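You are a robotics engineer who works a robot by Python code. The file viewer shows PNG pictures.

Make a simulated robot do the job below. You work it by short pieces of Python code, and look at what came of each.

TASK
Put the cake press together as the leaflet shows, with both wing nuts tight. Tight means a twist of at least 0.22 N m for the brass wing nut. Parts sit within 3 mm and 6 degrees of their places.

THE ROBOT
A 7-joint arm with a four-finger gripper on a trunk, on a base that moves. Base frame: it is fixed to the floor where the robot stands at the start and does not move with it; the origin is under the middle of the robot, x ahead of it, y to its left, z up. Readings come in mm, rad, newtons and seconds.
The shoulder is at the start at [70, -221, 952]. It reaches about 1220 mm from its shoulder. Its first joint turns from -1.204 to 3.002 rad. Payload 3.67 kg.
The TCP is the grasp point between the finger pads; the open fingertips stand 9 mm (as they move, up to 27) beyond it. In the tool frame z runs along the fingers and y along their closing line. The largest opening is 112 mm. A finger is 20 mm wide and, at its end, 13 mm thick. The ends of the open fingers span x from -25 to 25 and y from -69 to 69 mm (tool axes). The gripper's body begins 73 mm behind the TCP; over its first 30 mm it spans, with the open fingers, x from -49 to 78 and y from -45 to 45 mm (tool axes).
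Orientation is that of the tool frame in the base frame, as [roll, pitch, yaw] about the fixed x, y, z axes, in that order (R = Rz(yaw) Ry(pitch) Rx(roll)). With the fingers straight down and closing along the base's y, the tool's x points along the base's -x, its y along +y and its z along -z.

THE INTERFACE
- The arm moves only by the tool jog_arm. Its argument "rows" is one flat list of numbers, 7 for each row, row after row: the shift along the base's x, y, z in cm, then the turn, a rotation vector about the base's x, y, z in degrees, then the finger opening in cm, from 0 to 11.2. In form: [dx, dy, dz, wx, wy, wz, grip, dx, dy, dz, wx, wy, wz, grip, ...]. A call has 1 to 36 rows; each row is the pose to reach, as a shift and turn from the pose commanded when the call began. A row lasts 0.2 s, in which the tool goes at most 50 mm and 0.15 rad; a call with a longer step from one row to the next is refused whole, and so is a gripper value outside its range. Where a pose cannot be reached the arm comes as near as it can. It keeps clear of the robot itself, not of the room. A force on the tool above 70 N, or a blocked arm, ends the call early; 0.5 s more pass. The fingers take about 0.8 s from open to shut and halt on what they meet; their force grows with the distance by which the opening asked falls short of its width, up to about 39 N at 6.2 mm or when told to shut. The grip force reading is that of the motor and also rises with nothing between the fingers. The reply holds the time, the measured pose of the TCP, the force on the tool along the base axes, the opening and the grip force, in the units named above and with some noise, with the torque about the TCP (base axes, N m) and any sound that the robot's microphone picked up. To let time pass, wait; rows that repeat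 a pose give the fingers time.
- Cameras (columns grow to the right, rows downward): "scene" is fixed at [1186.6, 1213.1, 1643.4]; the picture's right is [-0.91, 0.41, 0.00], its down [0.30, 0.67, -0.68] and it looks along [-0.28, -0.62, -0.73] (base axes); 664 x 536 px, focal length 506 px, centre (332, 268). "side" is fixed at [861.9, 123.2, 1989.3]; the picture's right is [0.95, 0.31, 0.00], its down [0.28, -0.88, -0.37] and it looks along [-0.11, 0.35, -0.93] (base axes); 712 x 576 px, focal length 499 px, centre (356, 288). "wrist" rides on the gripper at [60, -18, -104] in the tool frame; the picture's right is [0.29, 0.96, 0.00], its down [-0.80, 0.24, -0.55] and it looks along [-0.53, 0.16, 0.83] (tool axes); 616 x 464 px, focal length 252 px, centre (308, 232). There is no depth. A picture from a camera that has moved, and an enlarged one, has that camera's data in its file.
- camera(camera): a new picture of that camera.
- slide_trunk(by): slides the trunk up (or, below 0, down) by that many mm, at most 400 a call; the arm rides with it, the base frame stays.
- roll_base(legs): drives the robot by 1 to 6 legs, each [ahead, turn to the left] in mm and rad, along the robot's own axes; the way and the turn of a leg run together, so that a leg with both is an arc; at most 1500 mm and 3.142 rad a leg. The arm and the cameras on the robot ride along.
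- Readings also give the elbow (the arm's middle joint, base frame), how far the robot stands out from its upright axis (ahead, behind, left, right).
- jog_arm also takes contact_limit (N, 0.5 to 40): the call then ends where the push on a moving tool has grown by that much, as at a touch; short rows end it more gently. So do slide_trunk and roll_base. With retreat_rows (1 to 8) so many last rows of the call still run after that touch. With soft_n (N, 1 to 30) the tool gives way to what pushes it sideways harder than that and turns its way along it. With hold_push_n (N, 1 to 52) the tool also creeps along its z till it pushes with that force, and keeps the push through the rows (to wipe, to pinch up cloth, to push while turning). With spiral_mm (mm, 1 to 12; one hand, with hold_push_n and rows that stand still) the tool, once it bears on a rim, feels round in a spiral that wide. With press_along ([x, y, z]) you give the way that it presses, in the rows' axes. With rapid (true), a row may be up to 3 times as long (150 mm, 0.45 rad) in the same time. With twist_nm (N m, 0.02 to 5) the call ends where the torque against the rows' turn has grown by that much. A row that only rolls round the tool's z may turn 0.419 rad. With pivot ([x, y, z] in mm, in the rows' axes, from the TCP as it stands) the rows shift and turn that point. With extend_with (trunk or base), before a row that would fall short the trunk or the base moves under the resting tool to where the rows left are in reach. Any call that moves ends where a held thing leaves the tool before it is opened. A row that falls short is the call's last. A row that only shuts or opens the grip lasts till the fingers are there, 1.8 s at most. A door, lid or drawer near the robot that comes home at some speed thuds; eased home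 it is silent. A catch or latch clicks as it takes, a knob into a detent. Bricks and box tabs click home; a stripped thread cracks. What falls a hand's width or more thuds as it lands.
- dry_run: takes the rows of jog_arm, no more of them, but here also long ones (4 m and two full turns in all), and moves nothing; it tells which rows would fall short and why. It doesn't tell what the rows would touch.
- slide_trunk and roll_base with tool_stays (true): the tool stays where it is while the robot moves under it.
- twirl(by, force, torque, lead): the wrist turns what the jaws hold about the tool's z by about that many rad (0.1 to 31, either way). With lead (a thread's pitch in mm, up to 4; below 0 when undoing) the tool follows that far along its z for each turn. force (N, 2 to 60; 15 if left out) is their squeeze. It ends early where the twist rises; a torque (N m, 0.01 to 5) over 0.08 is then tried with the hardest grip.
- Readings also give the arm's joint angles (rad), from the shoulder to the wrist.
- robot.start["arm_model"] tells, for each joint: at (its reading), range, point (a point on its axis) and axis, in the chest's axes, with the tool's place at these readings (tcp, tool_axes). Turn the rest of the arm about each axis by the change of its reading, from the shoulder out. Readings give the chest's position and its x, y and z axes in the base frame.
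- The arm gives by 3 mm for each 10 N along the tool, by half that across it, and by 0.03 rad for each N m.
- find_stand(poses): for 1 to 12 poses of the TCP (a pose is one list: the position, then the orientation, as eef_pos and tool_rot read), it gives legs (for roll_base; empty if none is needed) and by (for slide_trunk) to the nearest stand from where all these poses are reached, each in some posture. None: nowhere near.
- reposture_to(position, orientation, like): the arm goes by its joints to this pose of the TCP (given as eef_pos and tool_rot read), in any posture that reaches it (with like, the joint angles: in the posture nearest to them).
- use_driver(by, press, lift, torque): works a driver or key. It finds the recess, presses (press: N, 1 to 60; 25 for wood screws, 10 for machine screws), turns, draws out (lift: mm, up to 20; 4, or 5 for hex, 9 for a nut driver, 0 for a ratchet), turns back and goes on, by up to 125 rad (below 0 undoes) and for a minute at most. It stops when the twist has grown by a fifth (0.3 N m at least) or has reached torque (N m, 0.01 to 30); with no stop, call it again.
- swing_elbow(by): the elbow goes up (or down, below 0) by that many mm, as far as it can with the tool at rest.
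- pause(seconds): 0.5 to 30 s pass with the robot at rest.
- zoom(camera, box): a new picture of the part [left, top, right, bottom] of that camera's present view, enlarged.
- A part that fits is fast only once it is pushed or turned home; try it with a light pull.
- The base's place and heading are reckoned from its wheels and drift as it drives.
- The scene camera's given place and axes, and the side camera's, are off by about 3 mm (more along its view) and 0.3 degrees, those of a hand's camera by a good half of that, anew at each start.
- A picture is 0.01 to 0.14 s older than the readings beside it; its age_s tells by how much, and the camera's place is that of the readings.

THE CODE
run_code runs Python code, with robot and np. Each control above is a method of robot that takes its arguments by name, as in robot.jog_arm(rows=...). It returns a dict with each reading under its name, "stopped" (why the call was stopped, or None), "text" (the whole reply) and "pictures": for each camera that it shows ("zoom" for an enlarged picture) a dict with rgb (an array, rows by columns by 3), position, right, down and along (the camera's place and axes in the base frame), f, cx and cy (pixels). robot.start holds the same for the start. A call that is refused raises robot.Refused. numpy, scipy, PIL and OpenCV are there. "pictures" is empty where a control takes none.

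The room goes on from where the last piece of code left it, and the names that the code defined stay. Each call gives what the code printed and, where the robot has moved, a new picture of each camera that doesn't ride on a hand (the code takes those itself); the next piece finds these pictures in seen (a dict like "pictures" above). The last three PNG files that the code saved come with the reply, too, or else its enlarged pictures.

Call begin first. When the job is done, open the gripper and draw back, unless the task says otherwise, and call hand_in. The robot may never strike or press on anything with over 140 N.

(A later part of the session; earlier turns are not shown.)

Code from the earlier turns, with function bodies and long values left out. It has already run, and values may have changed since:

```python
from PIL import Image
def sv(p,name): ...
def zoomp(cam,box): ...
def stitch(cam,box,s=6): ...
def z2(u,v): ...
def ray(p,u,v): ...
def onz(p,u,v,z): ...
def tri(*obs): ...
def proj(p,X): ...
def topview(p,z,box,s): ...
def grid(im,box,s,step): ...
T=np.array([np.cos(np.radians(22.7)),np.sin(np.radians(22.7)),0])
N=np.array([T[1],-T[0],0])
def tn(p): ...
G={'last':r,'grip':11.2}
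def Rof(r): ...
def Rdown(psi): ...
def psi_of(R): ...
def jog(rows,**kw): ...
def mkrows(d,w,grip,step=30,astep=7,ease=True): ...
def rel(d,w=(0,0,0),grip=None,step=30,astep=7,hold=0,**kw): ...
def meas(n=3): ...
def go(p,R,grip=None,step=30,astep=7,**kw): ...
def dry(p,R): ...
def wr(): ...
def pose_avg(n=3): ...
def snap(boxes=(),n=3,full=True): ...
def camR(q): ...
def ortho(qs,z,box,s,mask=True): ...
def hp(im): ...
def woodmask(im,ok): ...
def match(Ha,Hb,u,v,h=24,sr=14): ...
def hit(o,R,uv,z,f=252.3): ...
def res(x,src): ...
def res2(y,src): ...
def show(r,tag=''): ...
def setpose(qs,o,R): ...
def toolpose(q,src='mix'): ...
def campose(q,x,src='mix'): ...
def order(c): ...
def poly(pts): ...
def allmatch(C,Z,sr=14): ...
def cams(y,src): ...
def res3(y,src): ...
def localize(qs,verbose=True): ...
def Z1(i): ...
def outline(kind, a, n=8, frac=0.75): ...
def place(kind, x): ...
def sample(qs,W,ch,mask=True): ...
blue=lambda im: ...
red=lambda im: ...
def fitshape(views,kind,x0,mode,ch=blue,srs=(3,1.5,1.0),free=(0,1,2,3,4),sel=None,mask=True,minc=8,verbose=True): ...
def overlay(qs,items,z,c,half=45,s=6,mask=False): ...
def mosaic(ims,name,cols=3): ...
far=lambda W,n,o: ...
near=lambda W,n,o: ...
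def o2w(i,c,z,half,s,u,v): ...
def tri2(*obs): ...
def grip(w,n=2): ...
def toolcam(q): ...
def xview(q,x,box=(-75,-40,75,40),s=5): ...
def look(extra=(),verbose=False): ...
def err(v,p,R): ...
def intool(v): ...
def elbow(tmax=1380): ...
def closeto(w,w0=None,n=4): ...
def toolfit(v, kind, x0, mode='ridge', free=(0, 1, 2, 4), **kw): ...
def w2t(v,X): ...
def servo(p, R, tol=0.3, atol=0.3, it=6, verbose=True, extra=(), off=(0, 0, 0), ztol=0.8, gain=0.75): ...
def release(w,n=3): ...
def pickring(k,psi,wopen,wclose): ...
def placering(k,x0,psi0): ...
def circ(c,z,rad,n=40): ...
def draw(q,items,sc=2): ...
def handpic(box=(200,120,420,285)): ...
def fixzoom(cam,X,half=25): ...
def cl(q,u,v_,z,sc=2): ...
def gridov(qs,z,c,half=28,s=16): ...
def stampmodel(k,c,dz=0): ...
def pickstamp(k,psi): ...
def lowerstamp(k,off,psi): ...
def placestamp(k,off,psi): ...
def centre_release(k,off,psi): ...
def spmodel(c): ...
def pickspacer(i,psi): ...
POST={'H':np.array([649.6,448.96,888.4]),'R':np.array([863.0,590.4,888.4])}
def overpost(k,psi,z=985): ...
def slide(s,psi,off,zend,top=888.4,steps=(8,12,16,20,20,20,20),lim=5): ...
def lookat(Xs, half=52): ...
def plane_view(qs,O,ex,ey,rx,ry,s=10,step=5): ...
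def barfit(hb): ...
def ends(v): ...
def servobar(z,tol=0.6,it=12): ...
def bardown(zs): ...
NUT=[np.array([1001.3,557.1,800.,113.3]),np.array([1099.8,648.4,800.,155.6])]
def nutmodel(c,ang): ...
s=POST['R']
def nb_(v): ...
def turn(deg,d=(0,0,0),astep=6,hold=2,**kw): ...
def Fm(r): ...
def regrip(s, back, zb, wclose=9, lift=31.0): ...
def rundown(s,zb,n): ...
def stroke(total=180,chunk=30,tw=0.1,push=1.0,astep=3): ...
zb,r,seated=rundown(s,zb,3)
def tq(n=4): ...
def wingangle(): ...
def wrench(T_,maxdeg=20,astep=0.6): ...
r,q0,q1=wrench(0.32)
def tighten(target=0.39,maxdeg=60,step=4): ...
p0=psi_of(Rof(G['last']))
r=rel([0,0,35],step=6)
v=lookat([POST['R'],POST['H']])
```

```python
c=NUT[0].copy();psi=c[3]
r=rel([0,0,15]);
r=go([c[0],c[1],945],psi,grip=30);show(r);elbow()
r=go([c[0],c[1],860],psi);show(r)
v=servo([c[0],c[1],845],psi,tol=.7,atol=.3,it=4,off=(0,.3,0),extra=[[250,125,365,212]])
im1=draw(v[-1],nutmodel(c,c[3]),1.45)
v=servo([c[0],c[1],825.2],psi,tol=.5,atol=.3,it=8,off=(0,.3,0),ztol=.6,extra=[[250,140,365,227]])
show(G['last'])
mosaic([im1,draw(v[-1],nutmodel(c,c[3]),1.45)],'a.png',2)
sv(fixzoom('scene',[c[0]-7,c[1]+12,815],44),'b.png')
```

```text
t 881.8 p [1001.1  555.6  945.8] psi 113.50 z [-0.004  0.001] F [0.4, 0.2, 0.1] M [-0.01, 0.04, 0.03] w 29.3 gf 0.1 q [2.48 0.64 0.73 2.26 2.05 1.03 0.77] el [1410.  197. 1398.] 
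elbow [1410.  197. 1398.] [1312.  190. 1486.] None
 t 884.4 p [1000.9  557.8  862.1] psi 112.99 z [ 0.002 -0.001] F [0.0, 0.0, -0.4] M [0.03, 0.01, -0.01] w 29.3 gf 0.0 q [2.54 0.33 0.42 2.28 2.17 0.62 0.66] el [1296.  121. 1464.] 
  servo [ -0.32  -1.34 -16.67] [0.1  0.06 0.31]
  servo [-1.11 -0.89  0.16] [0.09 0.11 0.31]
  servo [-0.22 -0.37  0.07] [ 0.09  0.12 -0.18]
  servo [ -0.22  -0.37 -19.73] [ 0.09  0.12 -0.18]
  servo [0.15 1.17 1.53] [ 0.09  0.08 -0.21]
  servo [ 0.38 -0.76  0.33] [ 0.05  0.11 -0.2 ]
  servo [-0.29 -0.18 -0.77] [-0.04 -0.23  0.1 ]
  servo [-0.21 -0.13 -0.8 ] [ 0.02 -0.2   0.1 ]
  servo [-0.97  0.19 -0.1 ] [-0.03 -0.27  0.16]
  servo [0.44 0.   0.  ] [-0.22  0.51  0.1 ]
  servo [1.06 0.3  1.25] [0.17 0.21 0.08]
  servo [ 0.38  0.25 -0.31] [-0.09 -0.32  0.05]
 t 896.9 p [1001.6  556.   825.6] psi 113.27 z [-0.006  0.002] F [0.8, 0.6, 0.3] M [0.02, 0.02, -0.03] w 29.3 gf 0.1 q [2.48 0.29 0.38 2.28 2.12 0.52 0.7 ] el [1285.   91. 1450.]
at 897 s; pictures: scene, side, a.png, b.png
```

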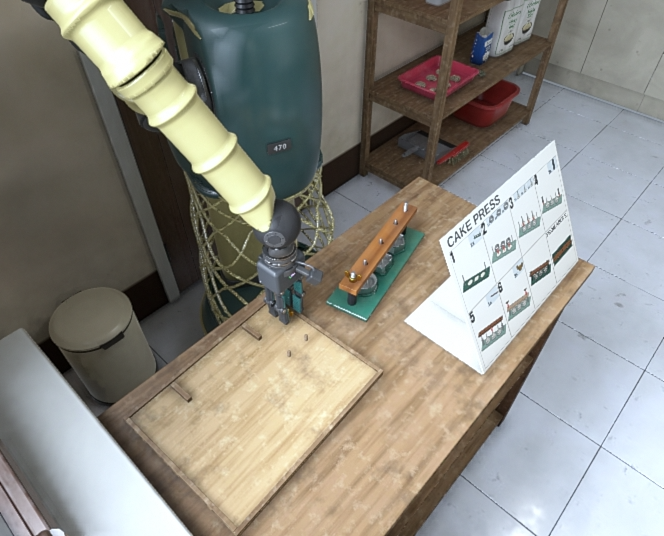

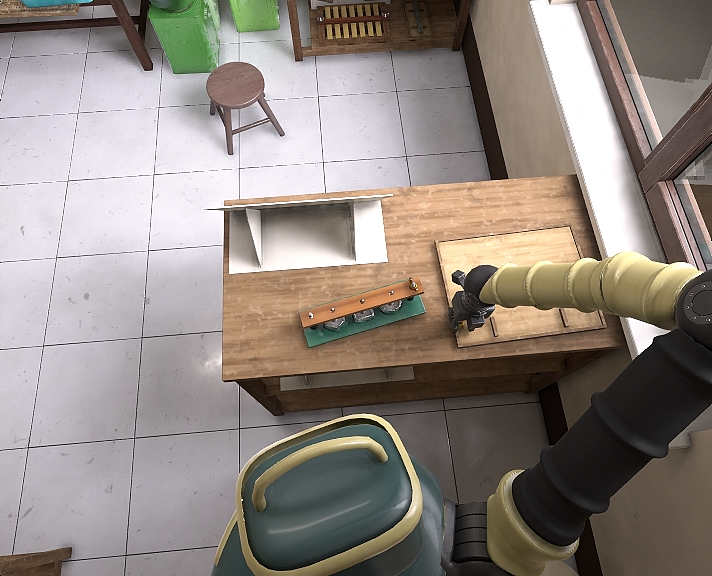

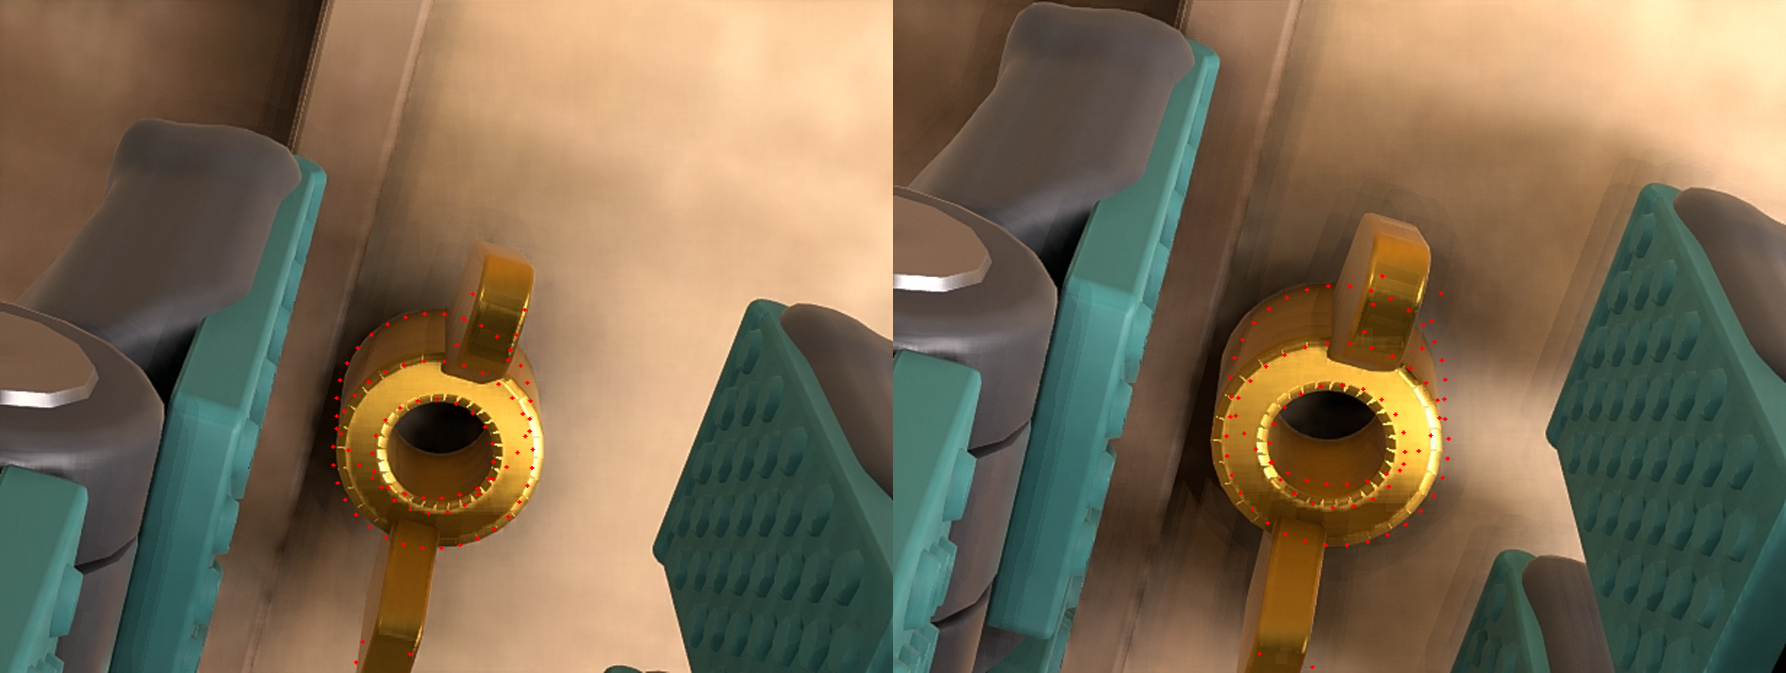

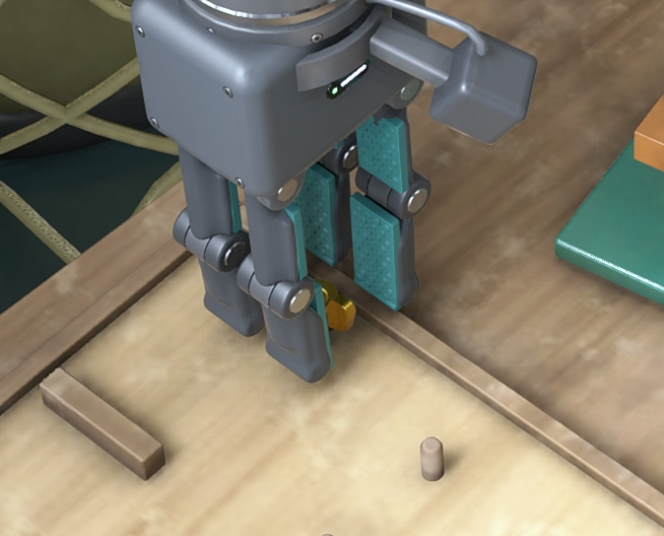

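```python
grip(21)
r=rel([0,0,-4],step=0.3,contact_limit=2.5);show(r)
r=rel([0,0,1.0],step=0.5,hold=2);show(r)
r=closeto(9,n=5);show(r)
q0=handpic((250,140,365,227));z0=look()[0]['p'];print(z0)
ims=[q0['rgb']]
if 11.5<r['grip_width']<15 and np.linalg.norm(Fm(r))<5:
    r=rel([0,0,2.5],step=0.8,hold=1);show(r)
    r=rel(T*27+N*-4,step=3,contact_limit=3);show(r)
    ims.append(handpic((250,140,365,227))['rgb'])
mosaic(ims,'a.png',2)
sv(fixzoom('scene',[c[0]+10,c[1]+20,815],44),'b.png')
```

```text
t 900.8 p [1002.7  555.7  822.3] psi 113.73 z [-0.007  0.001] F [0.2, -0.3, 1.9] M [-0.03, 0.02, 0.0] w 20.8 gf 0.2 q [2.48 0.29 0.37 2.28 2.11 0.52 0.69] el [1283.   90. 1452.] STOP:stopped in row 13: the force on the tool changed by as much as was asked; the commanded pose now lies on the row's line, as far along as the tool got
 t 901.7 p [1002.8  556.6  824.3] psi 113.73 z [-0.008  0.003] F [-0.3, 0.3, 0.0] M [0.02, -0.04, -0.01] w 20.8 gf 0.0 q [2.48 0.29 0.38 2.28 2.11 0.52 0.69] el [1285.   91. 1450.] 
 t 903.9 p [1002.7  556.6  823.9] psi 113.73 z [-0.009 -0.001] F [-0.2, -0.7, -0.2] M [0.02, 0.0, -0.01] w 12.9 gf 17.8 q [2.48 0.29 0.38 2.28 2.11 0.52 0.69] el [1287.   88. 1451.] 
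[1002.475  557.412  823.47 ]
 t 905.7 p [1002.5  557.1  827.6] psi 113.73 z [-0.009 -0.001] F [-0.5, -0.6, -0.5] M [-0.02, 0.01, 0.01] w 12.9 gf 17.8 q [2.49 0.3  0.38 2.28 2.12 0.53 0.68] el [1288.   96. 1454.] 
 t 908.3 p [1025.2  571.2  826.8] psi 113.73 z [-0.009 -0.001] F [-0.1, 0.8, -0.8] M [-0.01, 0.01, 0.02] w 12.9 gf 17.9 q [2.48 0.34 0.36 2.26 2.11 0.56 0.64] el [1307.  110. 1448.]
at 908 s; pictures: scene, side, a.png, b.png
```

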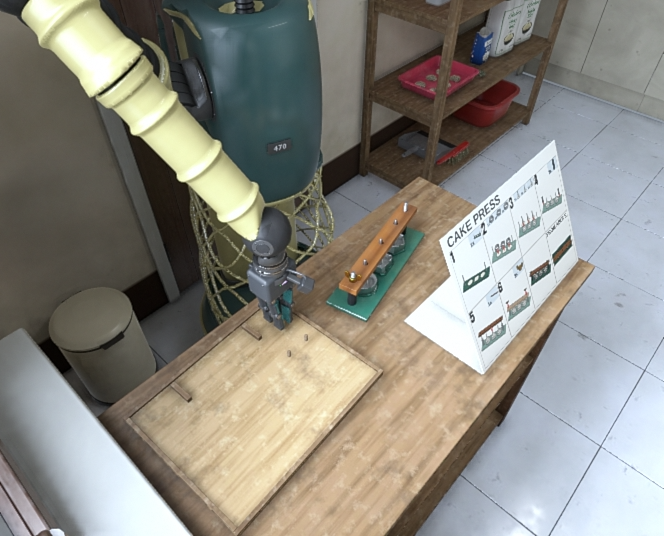

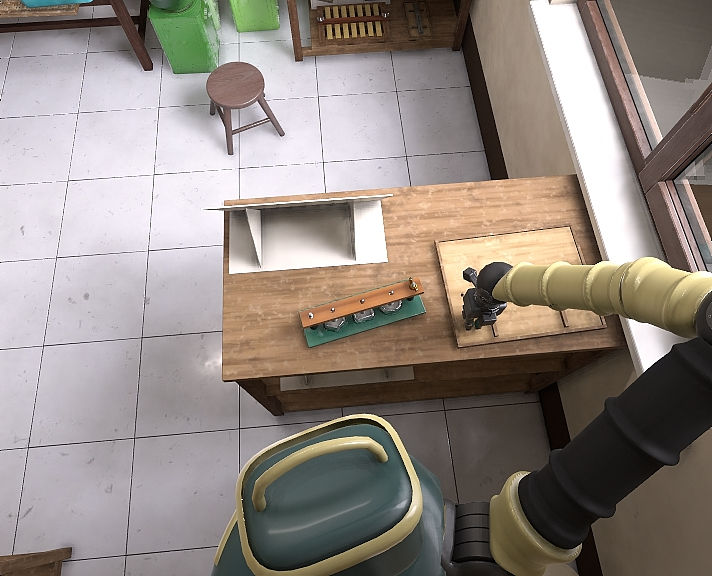

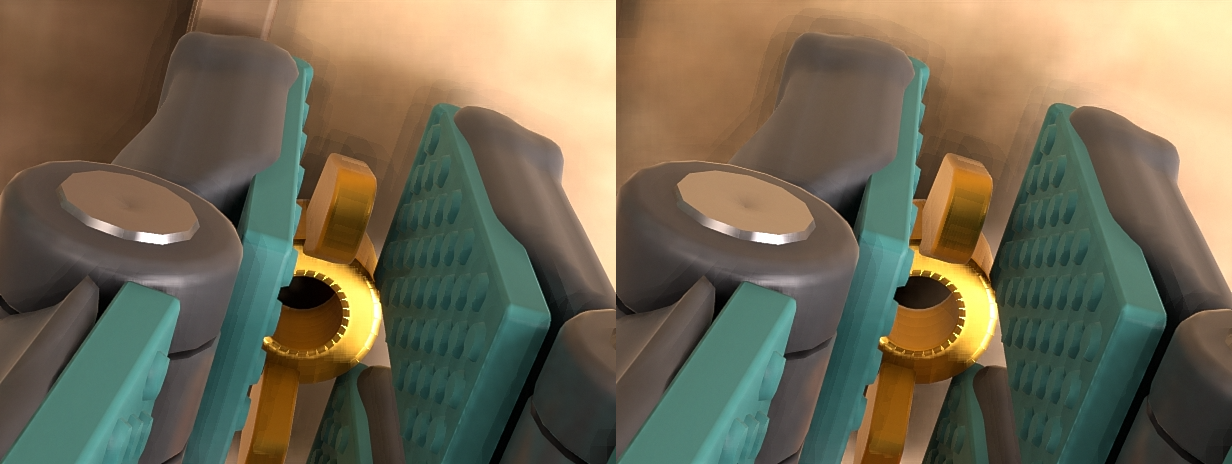

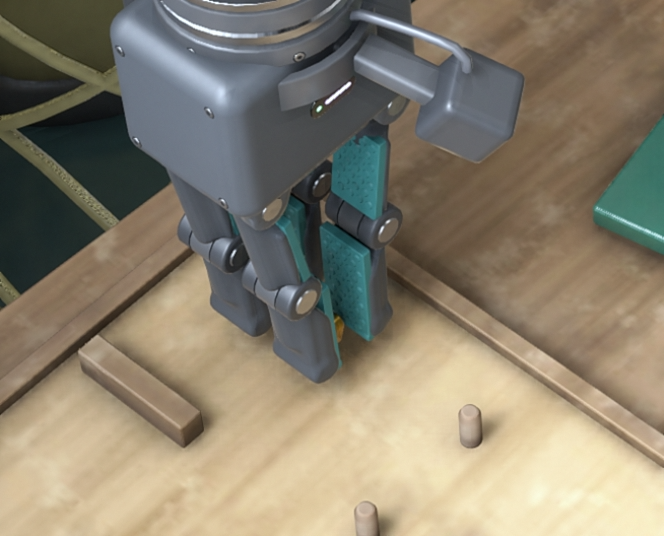

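```python
r=rel([0,0,-5],step=0.4,contact_limit=2.5);show(r)
r=closeto(12,n=2);r=release(24);show(r)
v=look();p1=v[0]['p'];print(p1)
v=servo([p1[0],p1[1],819.6],psi,tol=.7,atol=.3,it=5,ztol=.7)
show(G['last'])
r=closeto(16,n=2);r=closeto(8,n=2);show(r)
v=look(verbose=True);zt=800.5-v[0]['p'][2];print(v[0]['p'],zt)
r=rel([0,0,12],step=3);show(r)
q=handpic((250,140,365,227))
mosaic([draw(q,nutmodel([0,.3,zt],0),1.45),gridov([q],zt,(3,0),21,21)],'a.png',2)
```

```text
t 911.1 p [1025.2  569.6  825.6] psi 113.73 z [-0.009  0.   ] F [0.8, 0.5, 0.5] M [-0.05, 0.02, -0.01] w 12.9 gf 18.3 q [2.48 0.34 0.35 2.26 2.1  0.56 0.64] el [1309.  105. 1444.] STOP:stopped in row 11: the force on the tool changed by as much as was asked; the commanded pose now lies on the row's line, as far along as the tool got
 t 913.2 p [1025.2  571.1  824.9] psi 113.16 z [-0.     0.004] F [0.2, -0.3, 0.6] M [-0.01, 0.03, 0.02] w 23.7 gf 0.1 q [2.48 0.33 0.35 2.26 2.1  0.55 0.65] el [1304.  103. 1447.] 
[1026.213  570.718  824.092]
  servo [ 1.13 -0.47 -4.71] [-0.24  0.01  0.11]
  servo [ 0.45 -0.33  0.74] [ 0.11 -0.11 -0.25]
  servo [-1.1   0.72 -0.67] [ 0.09 -0.16 -0.3 ]
  servo [-1.43 -0.07 -0.27] [ 0.1  -0.09  0.2 ]
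  servo [ 1.07 -0.05 -0.41] [ 0.12 -0.13  0.23]
  servo [0.14 0.37 0.3 ] [-0.33  0.07 -0.29]
 t 918.4 p [1025.5  569.8  819.5] psi 113.62 z [0.    0.006] F [0.0, 0.2, 1.0] M [0.0, 0.01, 0.0] w 23.7 gf 0.1 q [2.47 0.32 0.34 2.26 2.09 0.54 0.66] el [1301.   95. 1445.] 
 t 920.8 p [1025.4  569.9  819.3] psi 113.62 z [-0.001  0.005] F [0.3, -0.6, 0.0] M [0.02, 0.0, -0.01] w 12.6 gf 25.5 q [2.47 0.32 0.35 2.26 2.09 0.54 0.66] el [1302.   97. 1442.] 
loc: few 1
[1026.066  570.258  819.04 ] -18.540375632817472
 t 922.5 p [1026.5  569.7  831.3] psi 113.62 z [-0.001  0.005] F [0.4, 0.1, -0.1] M [-0.01, 0.03, 0.01] w 12.6 gf 25.1 q [2.49 0.34 0.36 2.26 2.1  0.56 0.64] el [1310.  107. 1446.]
at 923 s; pictures: scene, side, a.png
```

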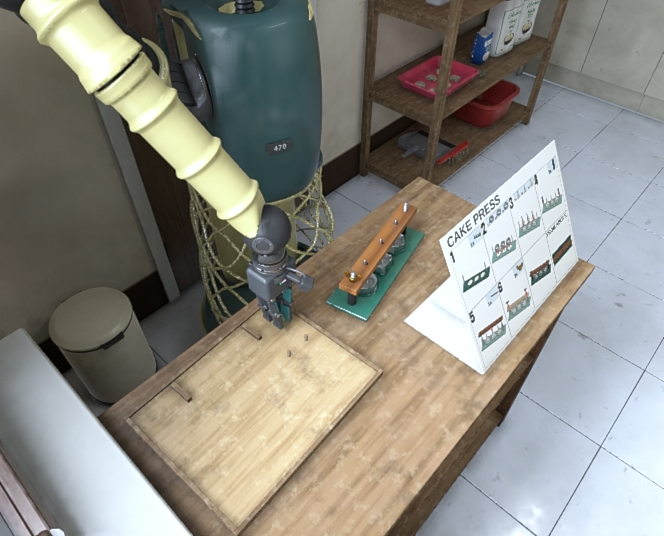

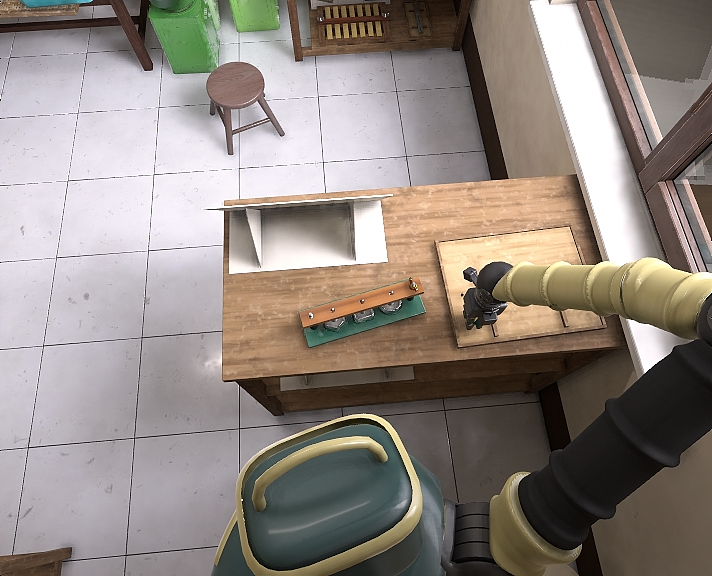

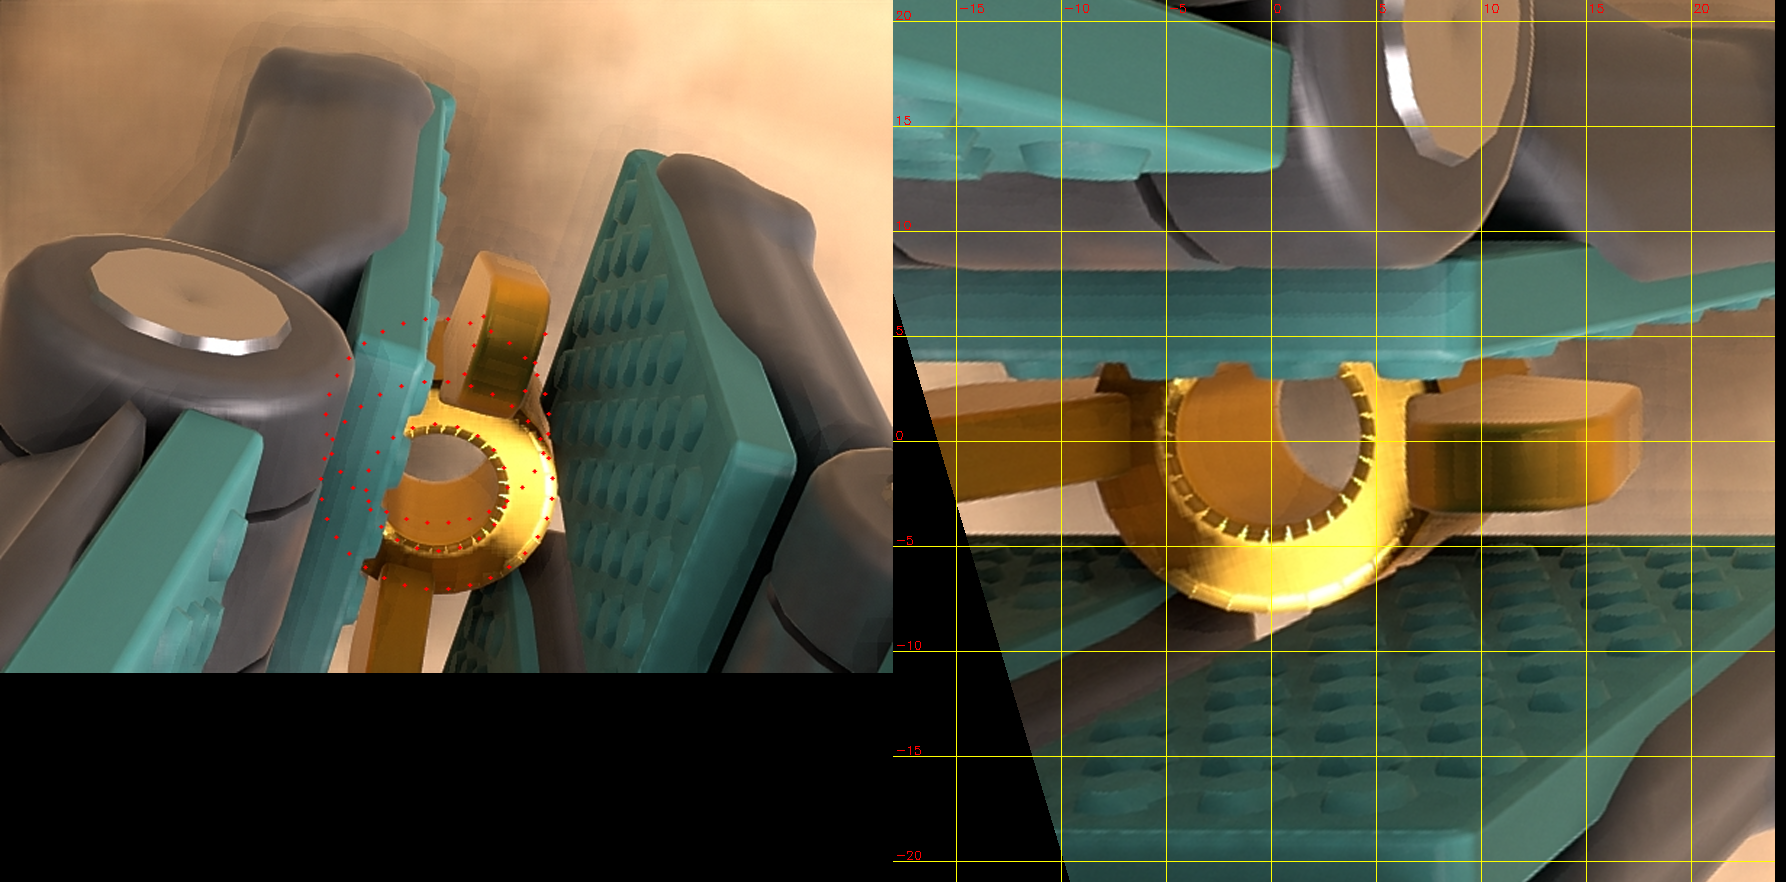

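```python
offn=np.array([-0.1,0.3,-29.6])
s=POST['H'];psi=-90
r=go([*G['last']['eef_pos'][:2],960],Rof(G['last']));show(r)
r=go([850,510,960],-170);show(r)
r=go([s[0],s[1],957],psi);show(r)
v=look(extra=[[255,120,360,200]],verbose=True)
Image.fromarray(draw(v[-1],[circ(s,s[2],3,20),circ(s,864.5,4.75,20)],1.6)).save('a.png')
```

```text
t 924.5 p [1026.7  571.   960.2] psi 113.62 z [-0.001  0.005] F [-0.8, 0.6, -0.2] M [-0.04, 0.03, 0.0] w 12.6 gf 25.4 q [2.68 0.47 0.47 2.23 2.28 0.84 0.51] el [1330.  209. 1481.] 
 t 927.4 p [849.9 509.8 959.8] psi -170.40 z [0.003 0.005] F [0.7, 0.8, 0.1] M [-0.07, 0.0, -0.01] w 12.6 gf 25.2 q [ 2.45  0.36  0.93  2.24  2.16  0.96 -0.32] el [1305.   98. 1442.] 
 t 930.7 p [648.6 447.5 957.5] psi -90.01 z [0.002 0.001] F [-0.2, 0.0, -0.5] M [0.01, 0.0, -0.02] w 12.6 gf 25.4 q [ 2.18  0.07  1.3   2.05  2.06  1.13 -1.35] el [1201.  -51. 1367.] 
loc n 94 d [ 0.05  0.61 -0.28  0.08  0.01 -0.  ] res 0.05
at 931 s; pictures: scene, side, a.png
```

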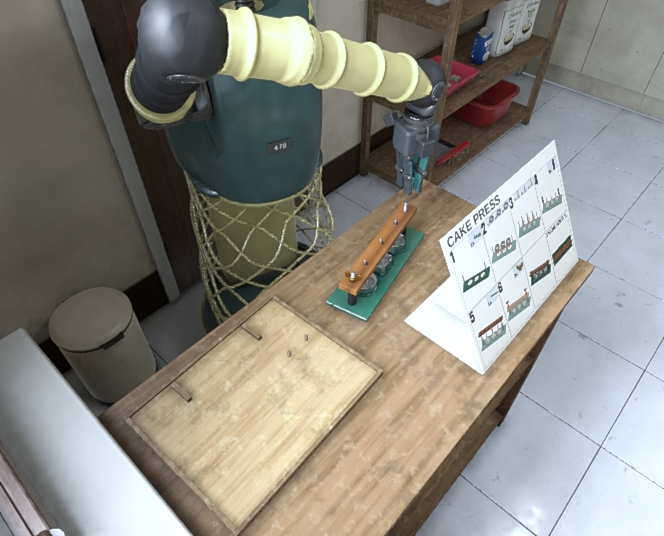

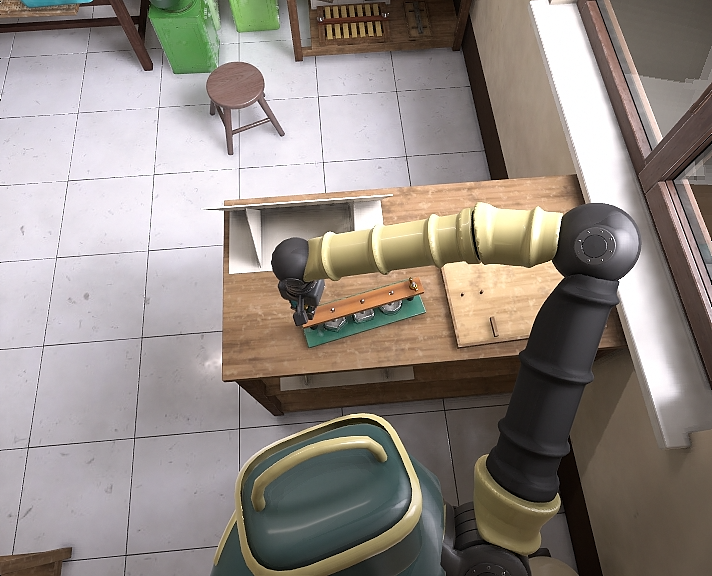

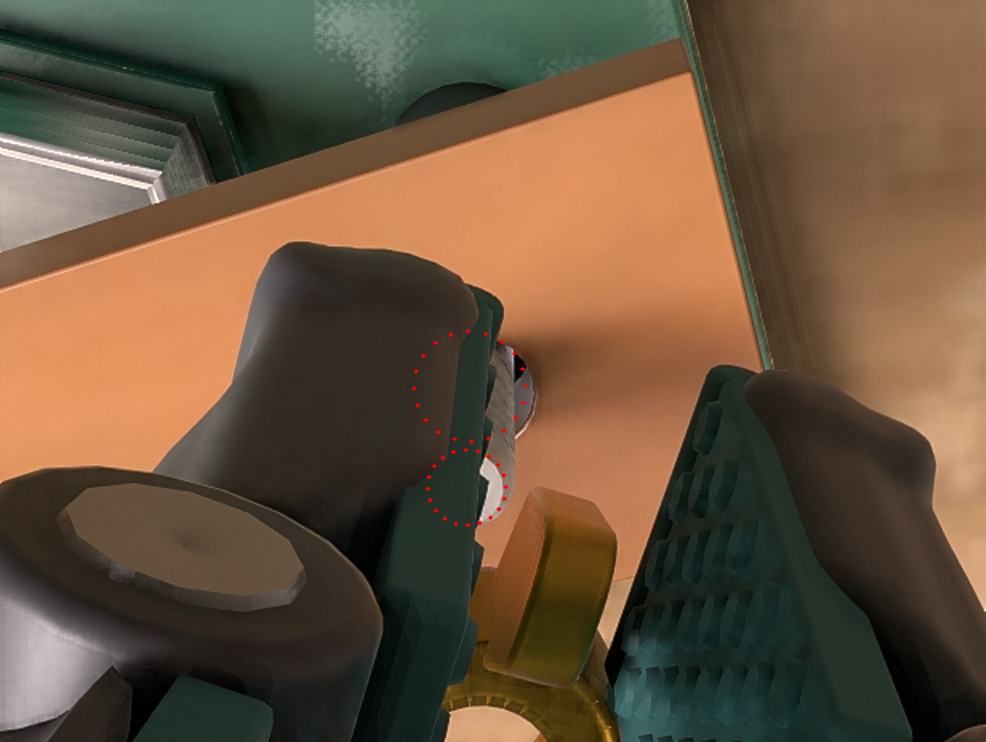

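```python
v=servo([s[0],s[1],890.5],psi,off=offn,it=14,tol=0.4,atol=0.3,extra=[[250,140,365,227]])
if np.hypot(*G['err'][0][:2])<0.6 and not G['last']['stopped']:
    r=rel([0,0,-9],step=0.4,contact_limit=3);show(r)
    v=look();b=nb_(v);print('bottom',b)
    if not r['stopped']:
        r=rel([*(s[:2]-b[:2])*.5,-13],step=0.4,contact_limit=3);show(r)
    v=look(extra=[[250,140,365,227]]);print('bottom',nb_(v))
    show(robot.pause(seconds=0.6))
mosaic([draw(v[-1],[circ(s,s[2],3,20)],1.45),fixzoom('scene',[650,449,885],44)['rgb']],'a.png',2)
```

```text
servo [  1.01   1.15 -36.12] [-0.07  0.1   0.07]
  servo [ 0.48 -1.45 -0.51] [-0.08  0.1   0.06]
  servo [ 0.2   0.52 -0.22] [-0.04  0.09  0.06]
  servo [0.12 0.32 0.06] [-0.04  0.1   0.07]
 t 941.6 p [649.8 448.2 911.2] psi -89.61 z [0. 0.] F [0.5, 0.6, 0.4] M [-0.03, 0.02, 0.01] w 12.6 gf 25.2 q [ 2.15  0.04  1.24  2.07  2.    1.08 -1.33] el [1195.  -65. 1352.] 
bottom [650.253 448.651 881.541]
 t 949.4 p [650.  448.4 898.3] psi -89.61 z [-0.002 -0.   ] F [-0.9, -1.4, 0.2] M [-0.05, 0.01, -0.06] w 12.6 gf 25.4 q [ 2.14  0.04  1.23  2.07  1.98  1.06 -1.32] el [1189.  -69. 1341.] STOP:stopped in row 35: the force on the tool changed by as much as was asked; the commanded pose now lies on the row's line, as far along as the tool got
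bottom [649.949 448.941 869.013]
 t 950.2 p [650.1 448.4 898.3] psi -89.61 z [-0.002 -0.   ] F [-0.5, -0.4, 0.4] M [-0.05, 0.08, -0.03] w 12.6 gf 25.4 q [ 2.14  0.04  1.23  2.07  1.98  1.06 -1.32] el [1188.  -72. 1342.]
at 950 s; pictures: scene, side, a.png
```

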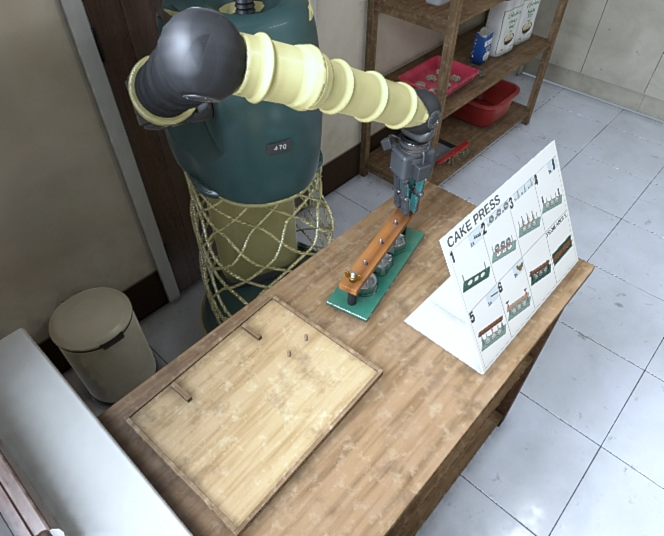

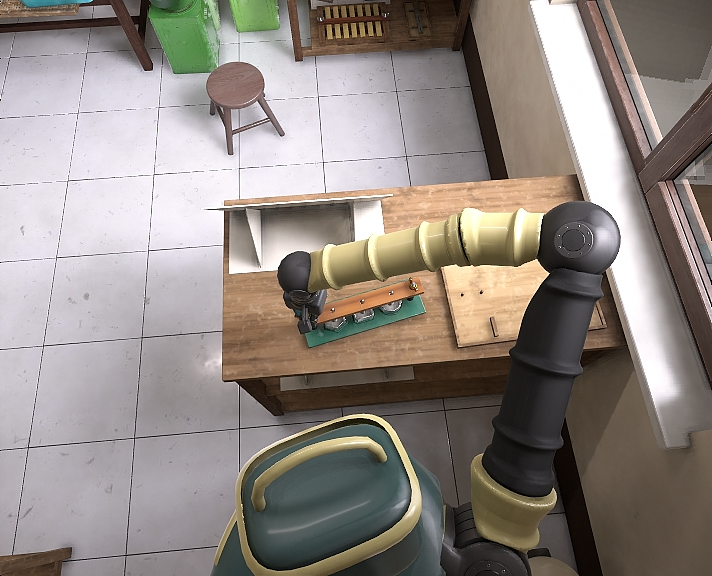

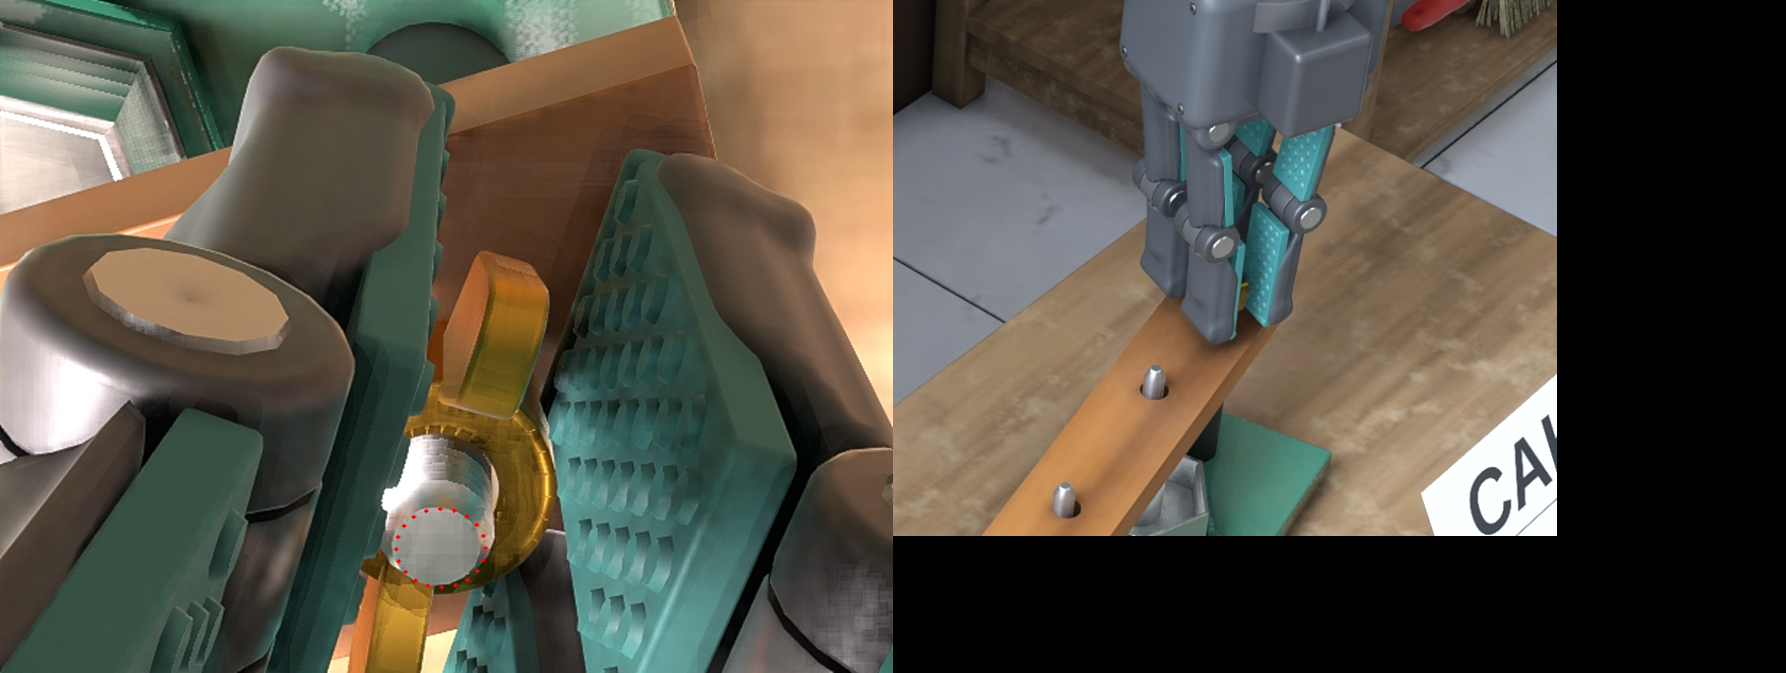

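```python
r=rel([0,0,-1.2],step=0.3,hold=3);show(r,str(Fm(r)))
v=look();print('bottom',nb_(v))
r,done=stroke(total=210,push=2.5,astep=6,tw=0.12)
v=look();print('bottom',nb_(v))
r=rel([0,0,2.2],step=0.3,hold=3);show(r,'pull '+str(Fm(r)))
v=look();print(nb_(v))
r=rel([0,0,-1.4],step=0.5,hold=2);show(r,str(Fm(r)))
v=look(extra=[[250,140,365,227]]);zb=nb_(v)[2];print(zb)
mosaic([draw(v[-1],[circ(s,s[2],3,20),circ(s,zb+11.3,8.2)],1.45),fixzoom('scene',[650,449,885],44)['rgb']],'a.png',2)
```

```text
[-0.66 -0.96  2.69] t 952.1 p [650.  448.4 898.2] psi -89.61 z [0. 0.] F [-0.2, -1.2, 3.5] M [-0.03, 0.01, 0.02] w 12.6 gf 25.4 q [ 2.14  0.04  1.23  2.07  1.98  1.06 -1.32] el [1188.  -72. 1342.] 
bottom [649.96  448.988 869.059]
  turned 210 [(-1.1, -1.0, 3.5, 0.02), (-0.7, -1.4, 3.1, 0.01), (-0.9, -0.7, 0.4, 0.0), (0.7, 2.8, 0.6, 0.02), (2.7, -1.5, 3.9, 0.02), (-0.1, -0.2, 3.5, 0.05), (-0.6, 0.2, 3.3, -0.01)]
 t 962.9 p [650.4 447.5 897.3] psi 59.99 z [-0.003  0.002] F [-1.8, -0.5, 4.2] M [0.01, -0.08, -0.01] w 12.6 gf 25.2 q [ 2.49 -0.15  0.98  2.08  2.4   0.7   2.04] el [1058.    6. 1467.] 
bottom [649.828 448.869 868.176]
pull [-0.4  -0.87 -3.03] t 965.9 p [650.4 447.5 897.3] psi 60.10 z [-0.002  0.004] F [1.0, -1.2, -4.2] M [0.0, -0.03, -0.02] w 12.6 gf 25.2 q [ 2.49 -0.15  0.98  2.08  2.4   0.7   2.03] el [1062.    6. 1472.] 
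[649.817 448.863 868.172]
[-0.11 -0.83  0.62] t 967.7 p [650.4 447.5 897.2] psi 60.10 z [-0.002  0.004] F [-0.1, -1.8, 1.1] M [0.0, -0.06, -0.03] w 12.6 gf 25.1 q [ 2.49 -0.15  0.98  2.08  2.4   0.7   2.03] el [1062.    6. 1472.] 
868.1587295040126
at 968 s; pictures: scene, side, a.png
```

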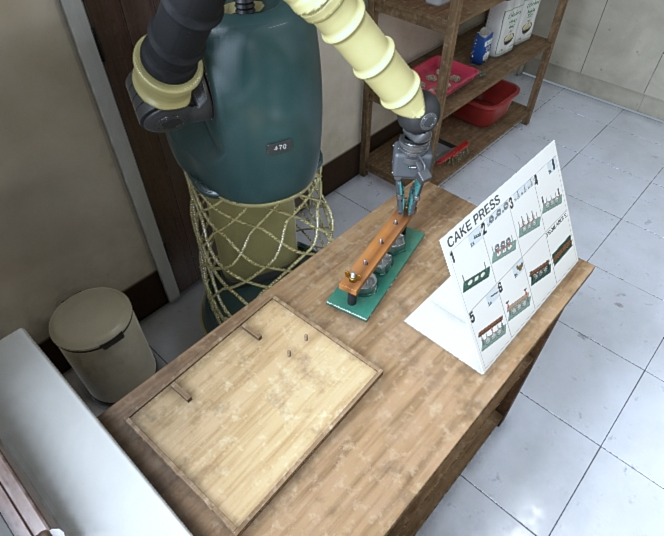

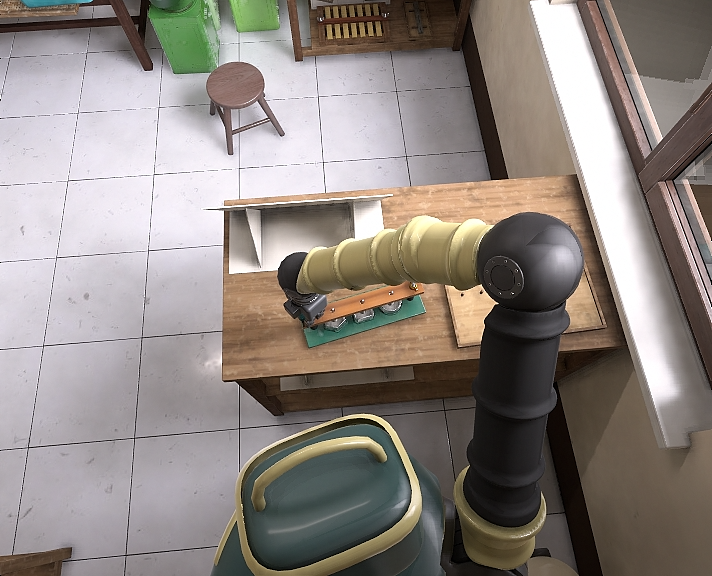

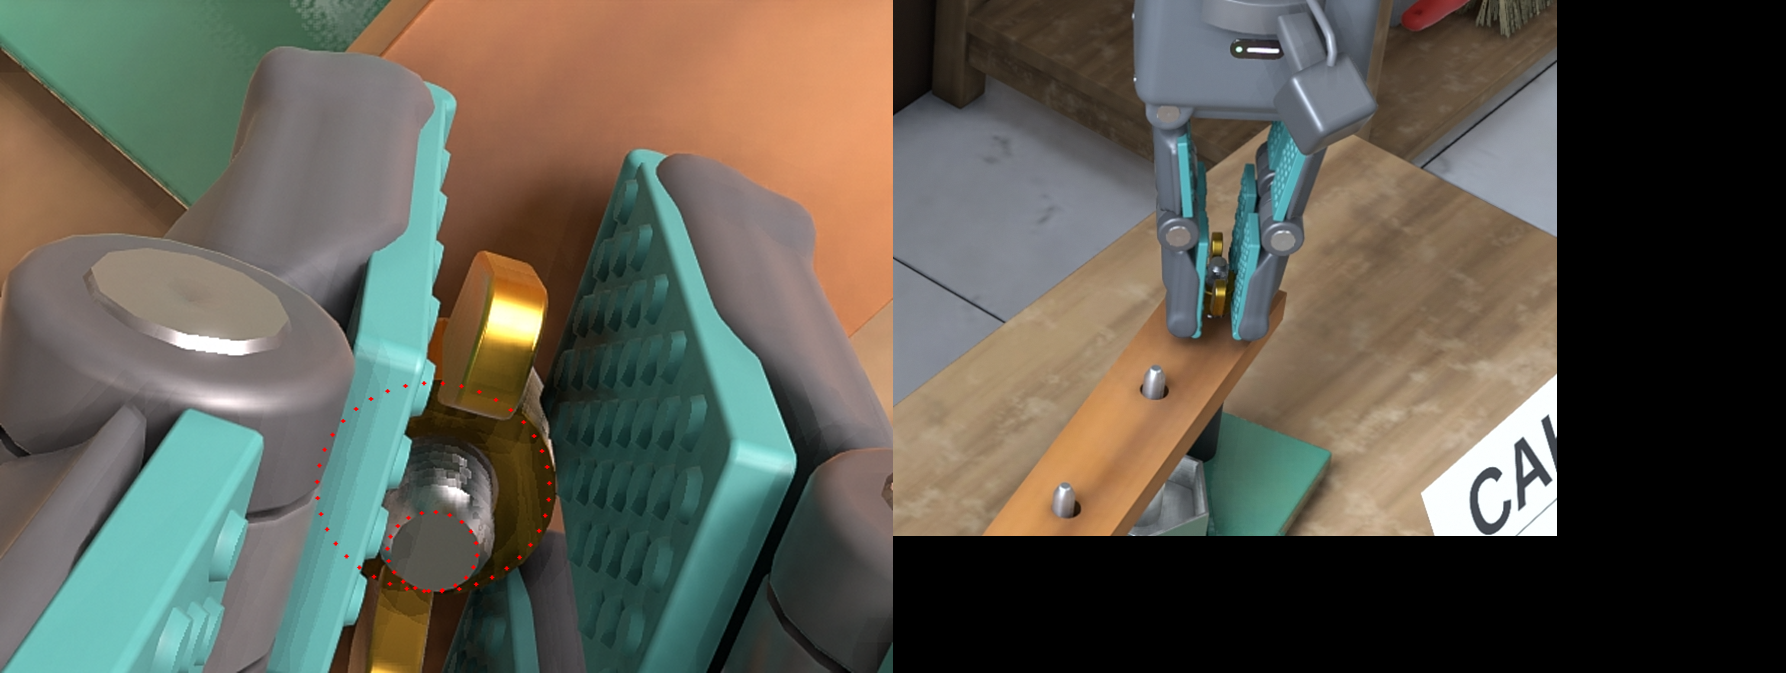

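```python
zb=868.7
zb,r,seated=rundown(s,zb,4)
v=look(extra=[[250,140,365,227]]);print(v[0]['p'],zb,seated)
mosaic([draw(v[-1],[circ(s,s[2],3,20),circ(s,zb+11.3,8.2)],1.45),fixzoom('scene',[650,449,885],44)['rgb']],'a.png',2)
```

```text
regrip [-0.22 -0.39  0.02][ 0.28 -0.05  0.06] t 981.5 p [650.5 449.3 899.5] psi -119.86 z [ 0.002 -0.002] F [-0.3, 0.1, 0.2] M [-0.01, 0.02, 0.01] w 12.8 gf 18.7 q [ 2.    0.08  1.33  2.07  1.88  1.2  -0.74] el [1220.  -93. 1287.] 
  turned 180 [(-0.0, -1.4, -0.0, -0.01), (-3.3, -0.2, 0.0, 0.0), (-0.3, -1.0, 0.1, 0.04), (-0.6, -1.2, -0.2, 0.06), (0.2, -0.2, 0.4, 0.03), (1.1, 1.6, 1.4, -0.07)]
 t 997.0 p [650.7 449.4 899. ] psi 60.28 z [-0.002  0.001] F [0.8, 2.5, 0.2] M [0.03, -0.02, -0.07] w 12.8 gf 18.2 q [ 2.48 -0.14  0.98  2.08  2.38  0.71  2.05] el [1066.    5. 1465.] 
zb 868.08
regrip [ 1.82 -0.33  0.16][0.26 0.35 0.01] t 1009.1 p [648.7 448.6 899.9] psi -119.81 z [ 0.003 -0.002] F [3.0, -0.6, 0.1] M [0.0, -0.07, 0.0] w 12.6 gf 21.6 q [ 2.    0.08  1.34  2.07  1.87  1.21 -0.74] el [1223.  -90. 1282.] 
  turned 180 [(-0.8, -0.5, 0.5, 0.03), (-0.8, -0.2, 3.6, 0.04), (1.6, 3.7, 0.0, 0.03), (0.5, 0.7, 0.9, 0.03), (-0.0, -0.4, 0.2, 0.02), (0.2, -0.6, 0.1, 0.02)]
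 t 1024.5 p [649.8 450.  898.3] psi 60.33 z [-0.001 -0.003] F [-0.3, 0.3, 0.1] M [0.0, -0.02, 0.02] w 12.6 gf 21.6 q [ 2.46 -0.13  1.    2.07  2.36  0.74  2.07] el [1073.   -2. 1459.] 
zb 867.45
regrip [ 0.26 -0.39  0.16][ 0.13 -0.35 -0.07] t 1038.4 p [649.7 448.8 898.1] psi -119.81 z [-0.001 -0.005] F [-0.7, -0.6, 0.1] M [0.0, -0.03, 0.01] w 12.6 gf 20.7 q [ 1.99  0.08  1.35  2.07  1.87  1.22 -0.73] el [1221.  -93. 1274.] 
  turned 180 [(-0.4, -1.4, -0.1, 0.05), (0.4, -0.1, 0.0, 0.0), (0.1, -0.9, -0.5, 0.02), (2.7, -2.9, 0.0, 0.08), (-0.1, -1.5, -0.7, 0.04), (0.0, -0.8, 0.1, 0.0)]
 t 1054.9 p [649.8 449.  897.7] psi 60.50 z [ 0.001 -0.002] F [-0.3, -0.7, 0.5] M [-0.06, -0.01, 0.0] w 12.6 gf 20.2 q [ 2.45 -0.12  1.    2.07  2.34  0.74  2.08] el [1076.   -4. 1456.] 
zb 866.83
regrip [-0.14 -0.38  0.3 ][-0.18 -0.31  0.24] t 1069.1 p [650.8 449.5 897.4] psi -119.35 z [0.002 0.001] F [-0.5, -0.2, 0.3] M [0.0, 0.04, 0.03] w 12.9 gf 20.7 q [ 1.98  0.08  1.34  2.07  1.86  1.22 -0.74] el [1223.  -93. 1275.] 
  turned 180 [(1.0, 2.1, 0.6, 0.05), (1.9, 3.2, 0.5, 0.01), (-0.9, -0.1, 0.8, 0.01), (-0.3, -0.1, 0.2, -0.04), (-0.3, -0.5, 0.6, -0.01), (2.7, -1.5, 1.1, 0.05)]
 t 1084.1 p [649.9 449.5 897. ] psi 60.56 z [-0.003 -0.002] F [2.0, -0.5, 0.5] M [-0.03, -0.04, 0.05] w 12.9 gf 20.4 q [ 2.44 -0.12  1.01  2.07  2.33  0.75  2.09] el [1082.   -6. 1453.] 
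zb 866.20
[650.078 448.998 896.87 ] 866.2017167617257 False
at 1084 s; pictures: scene, side, a.png
```

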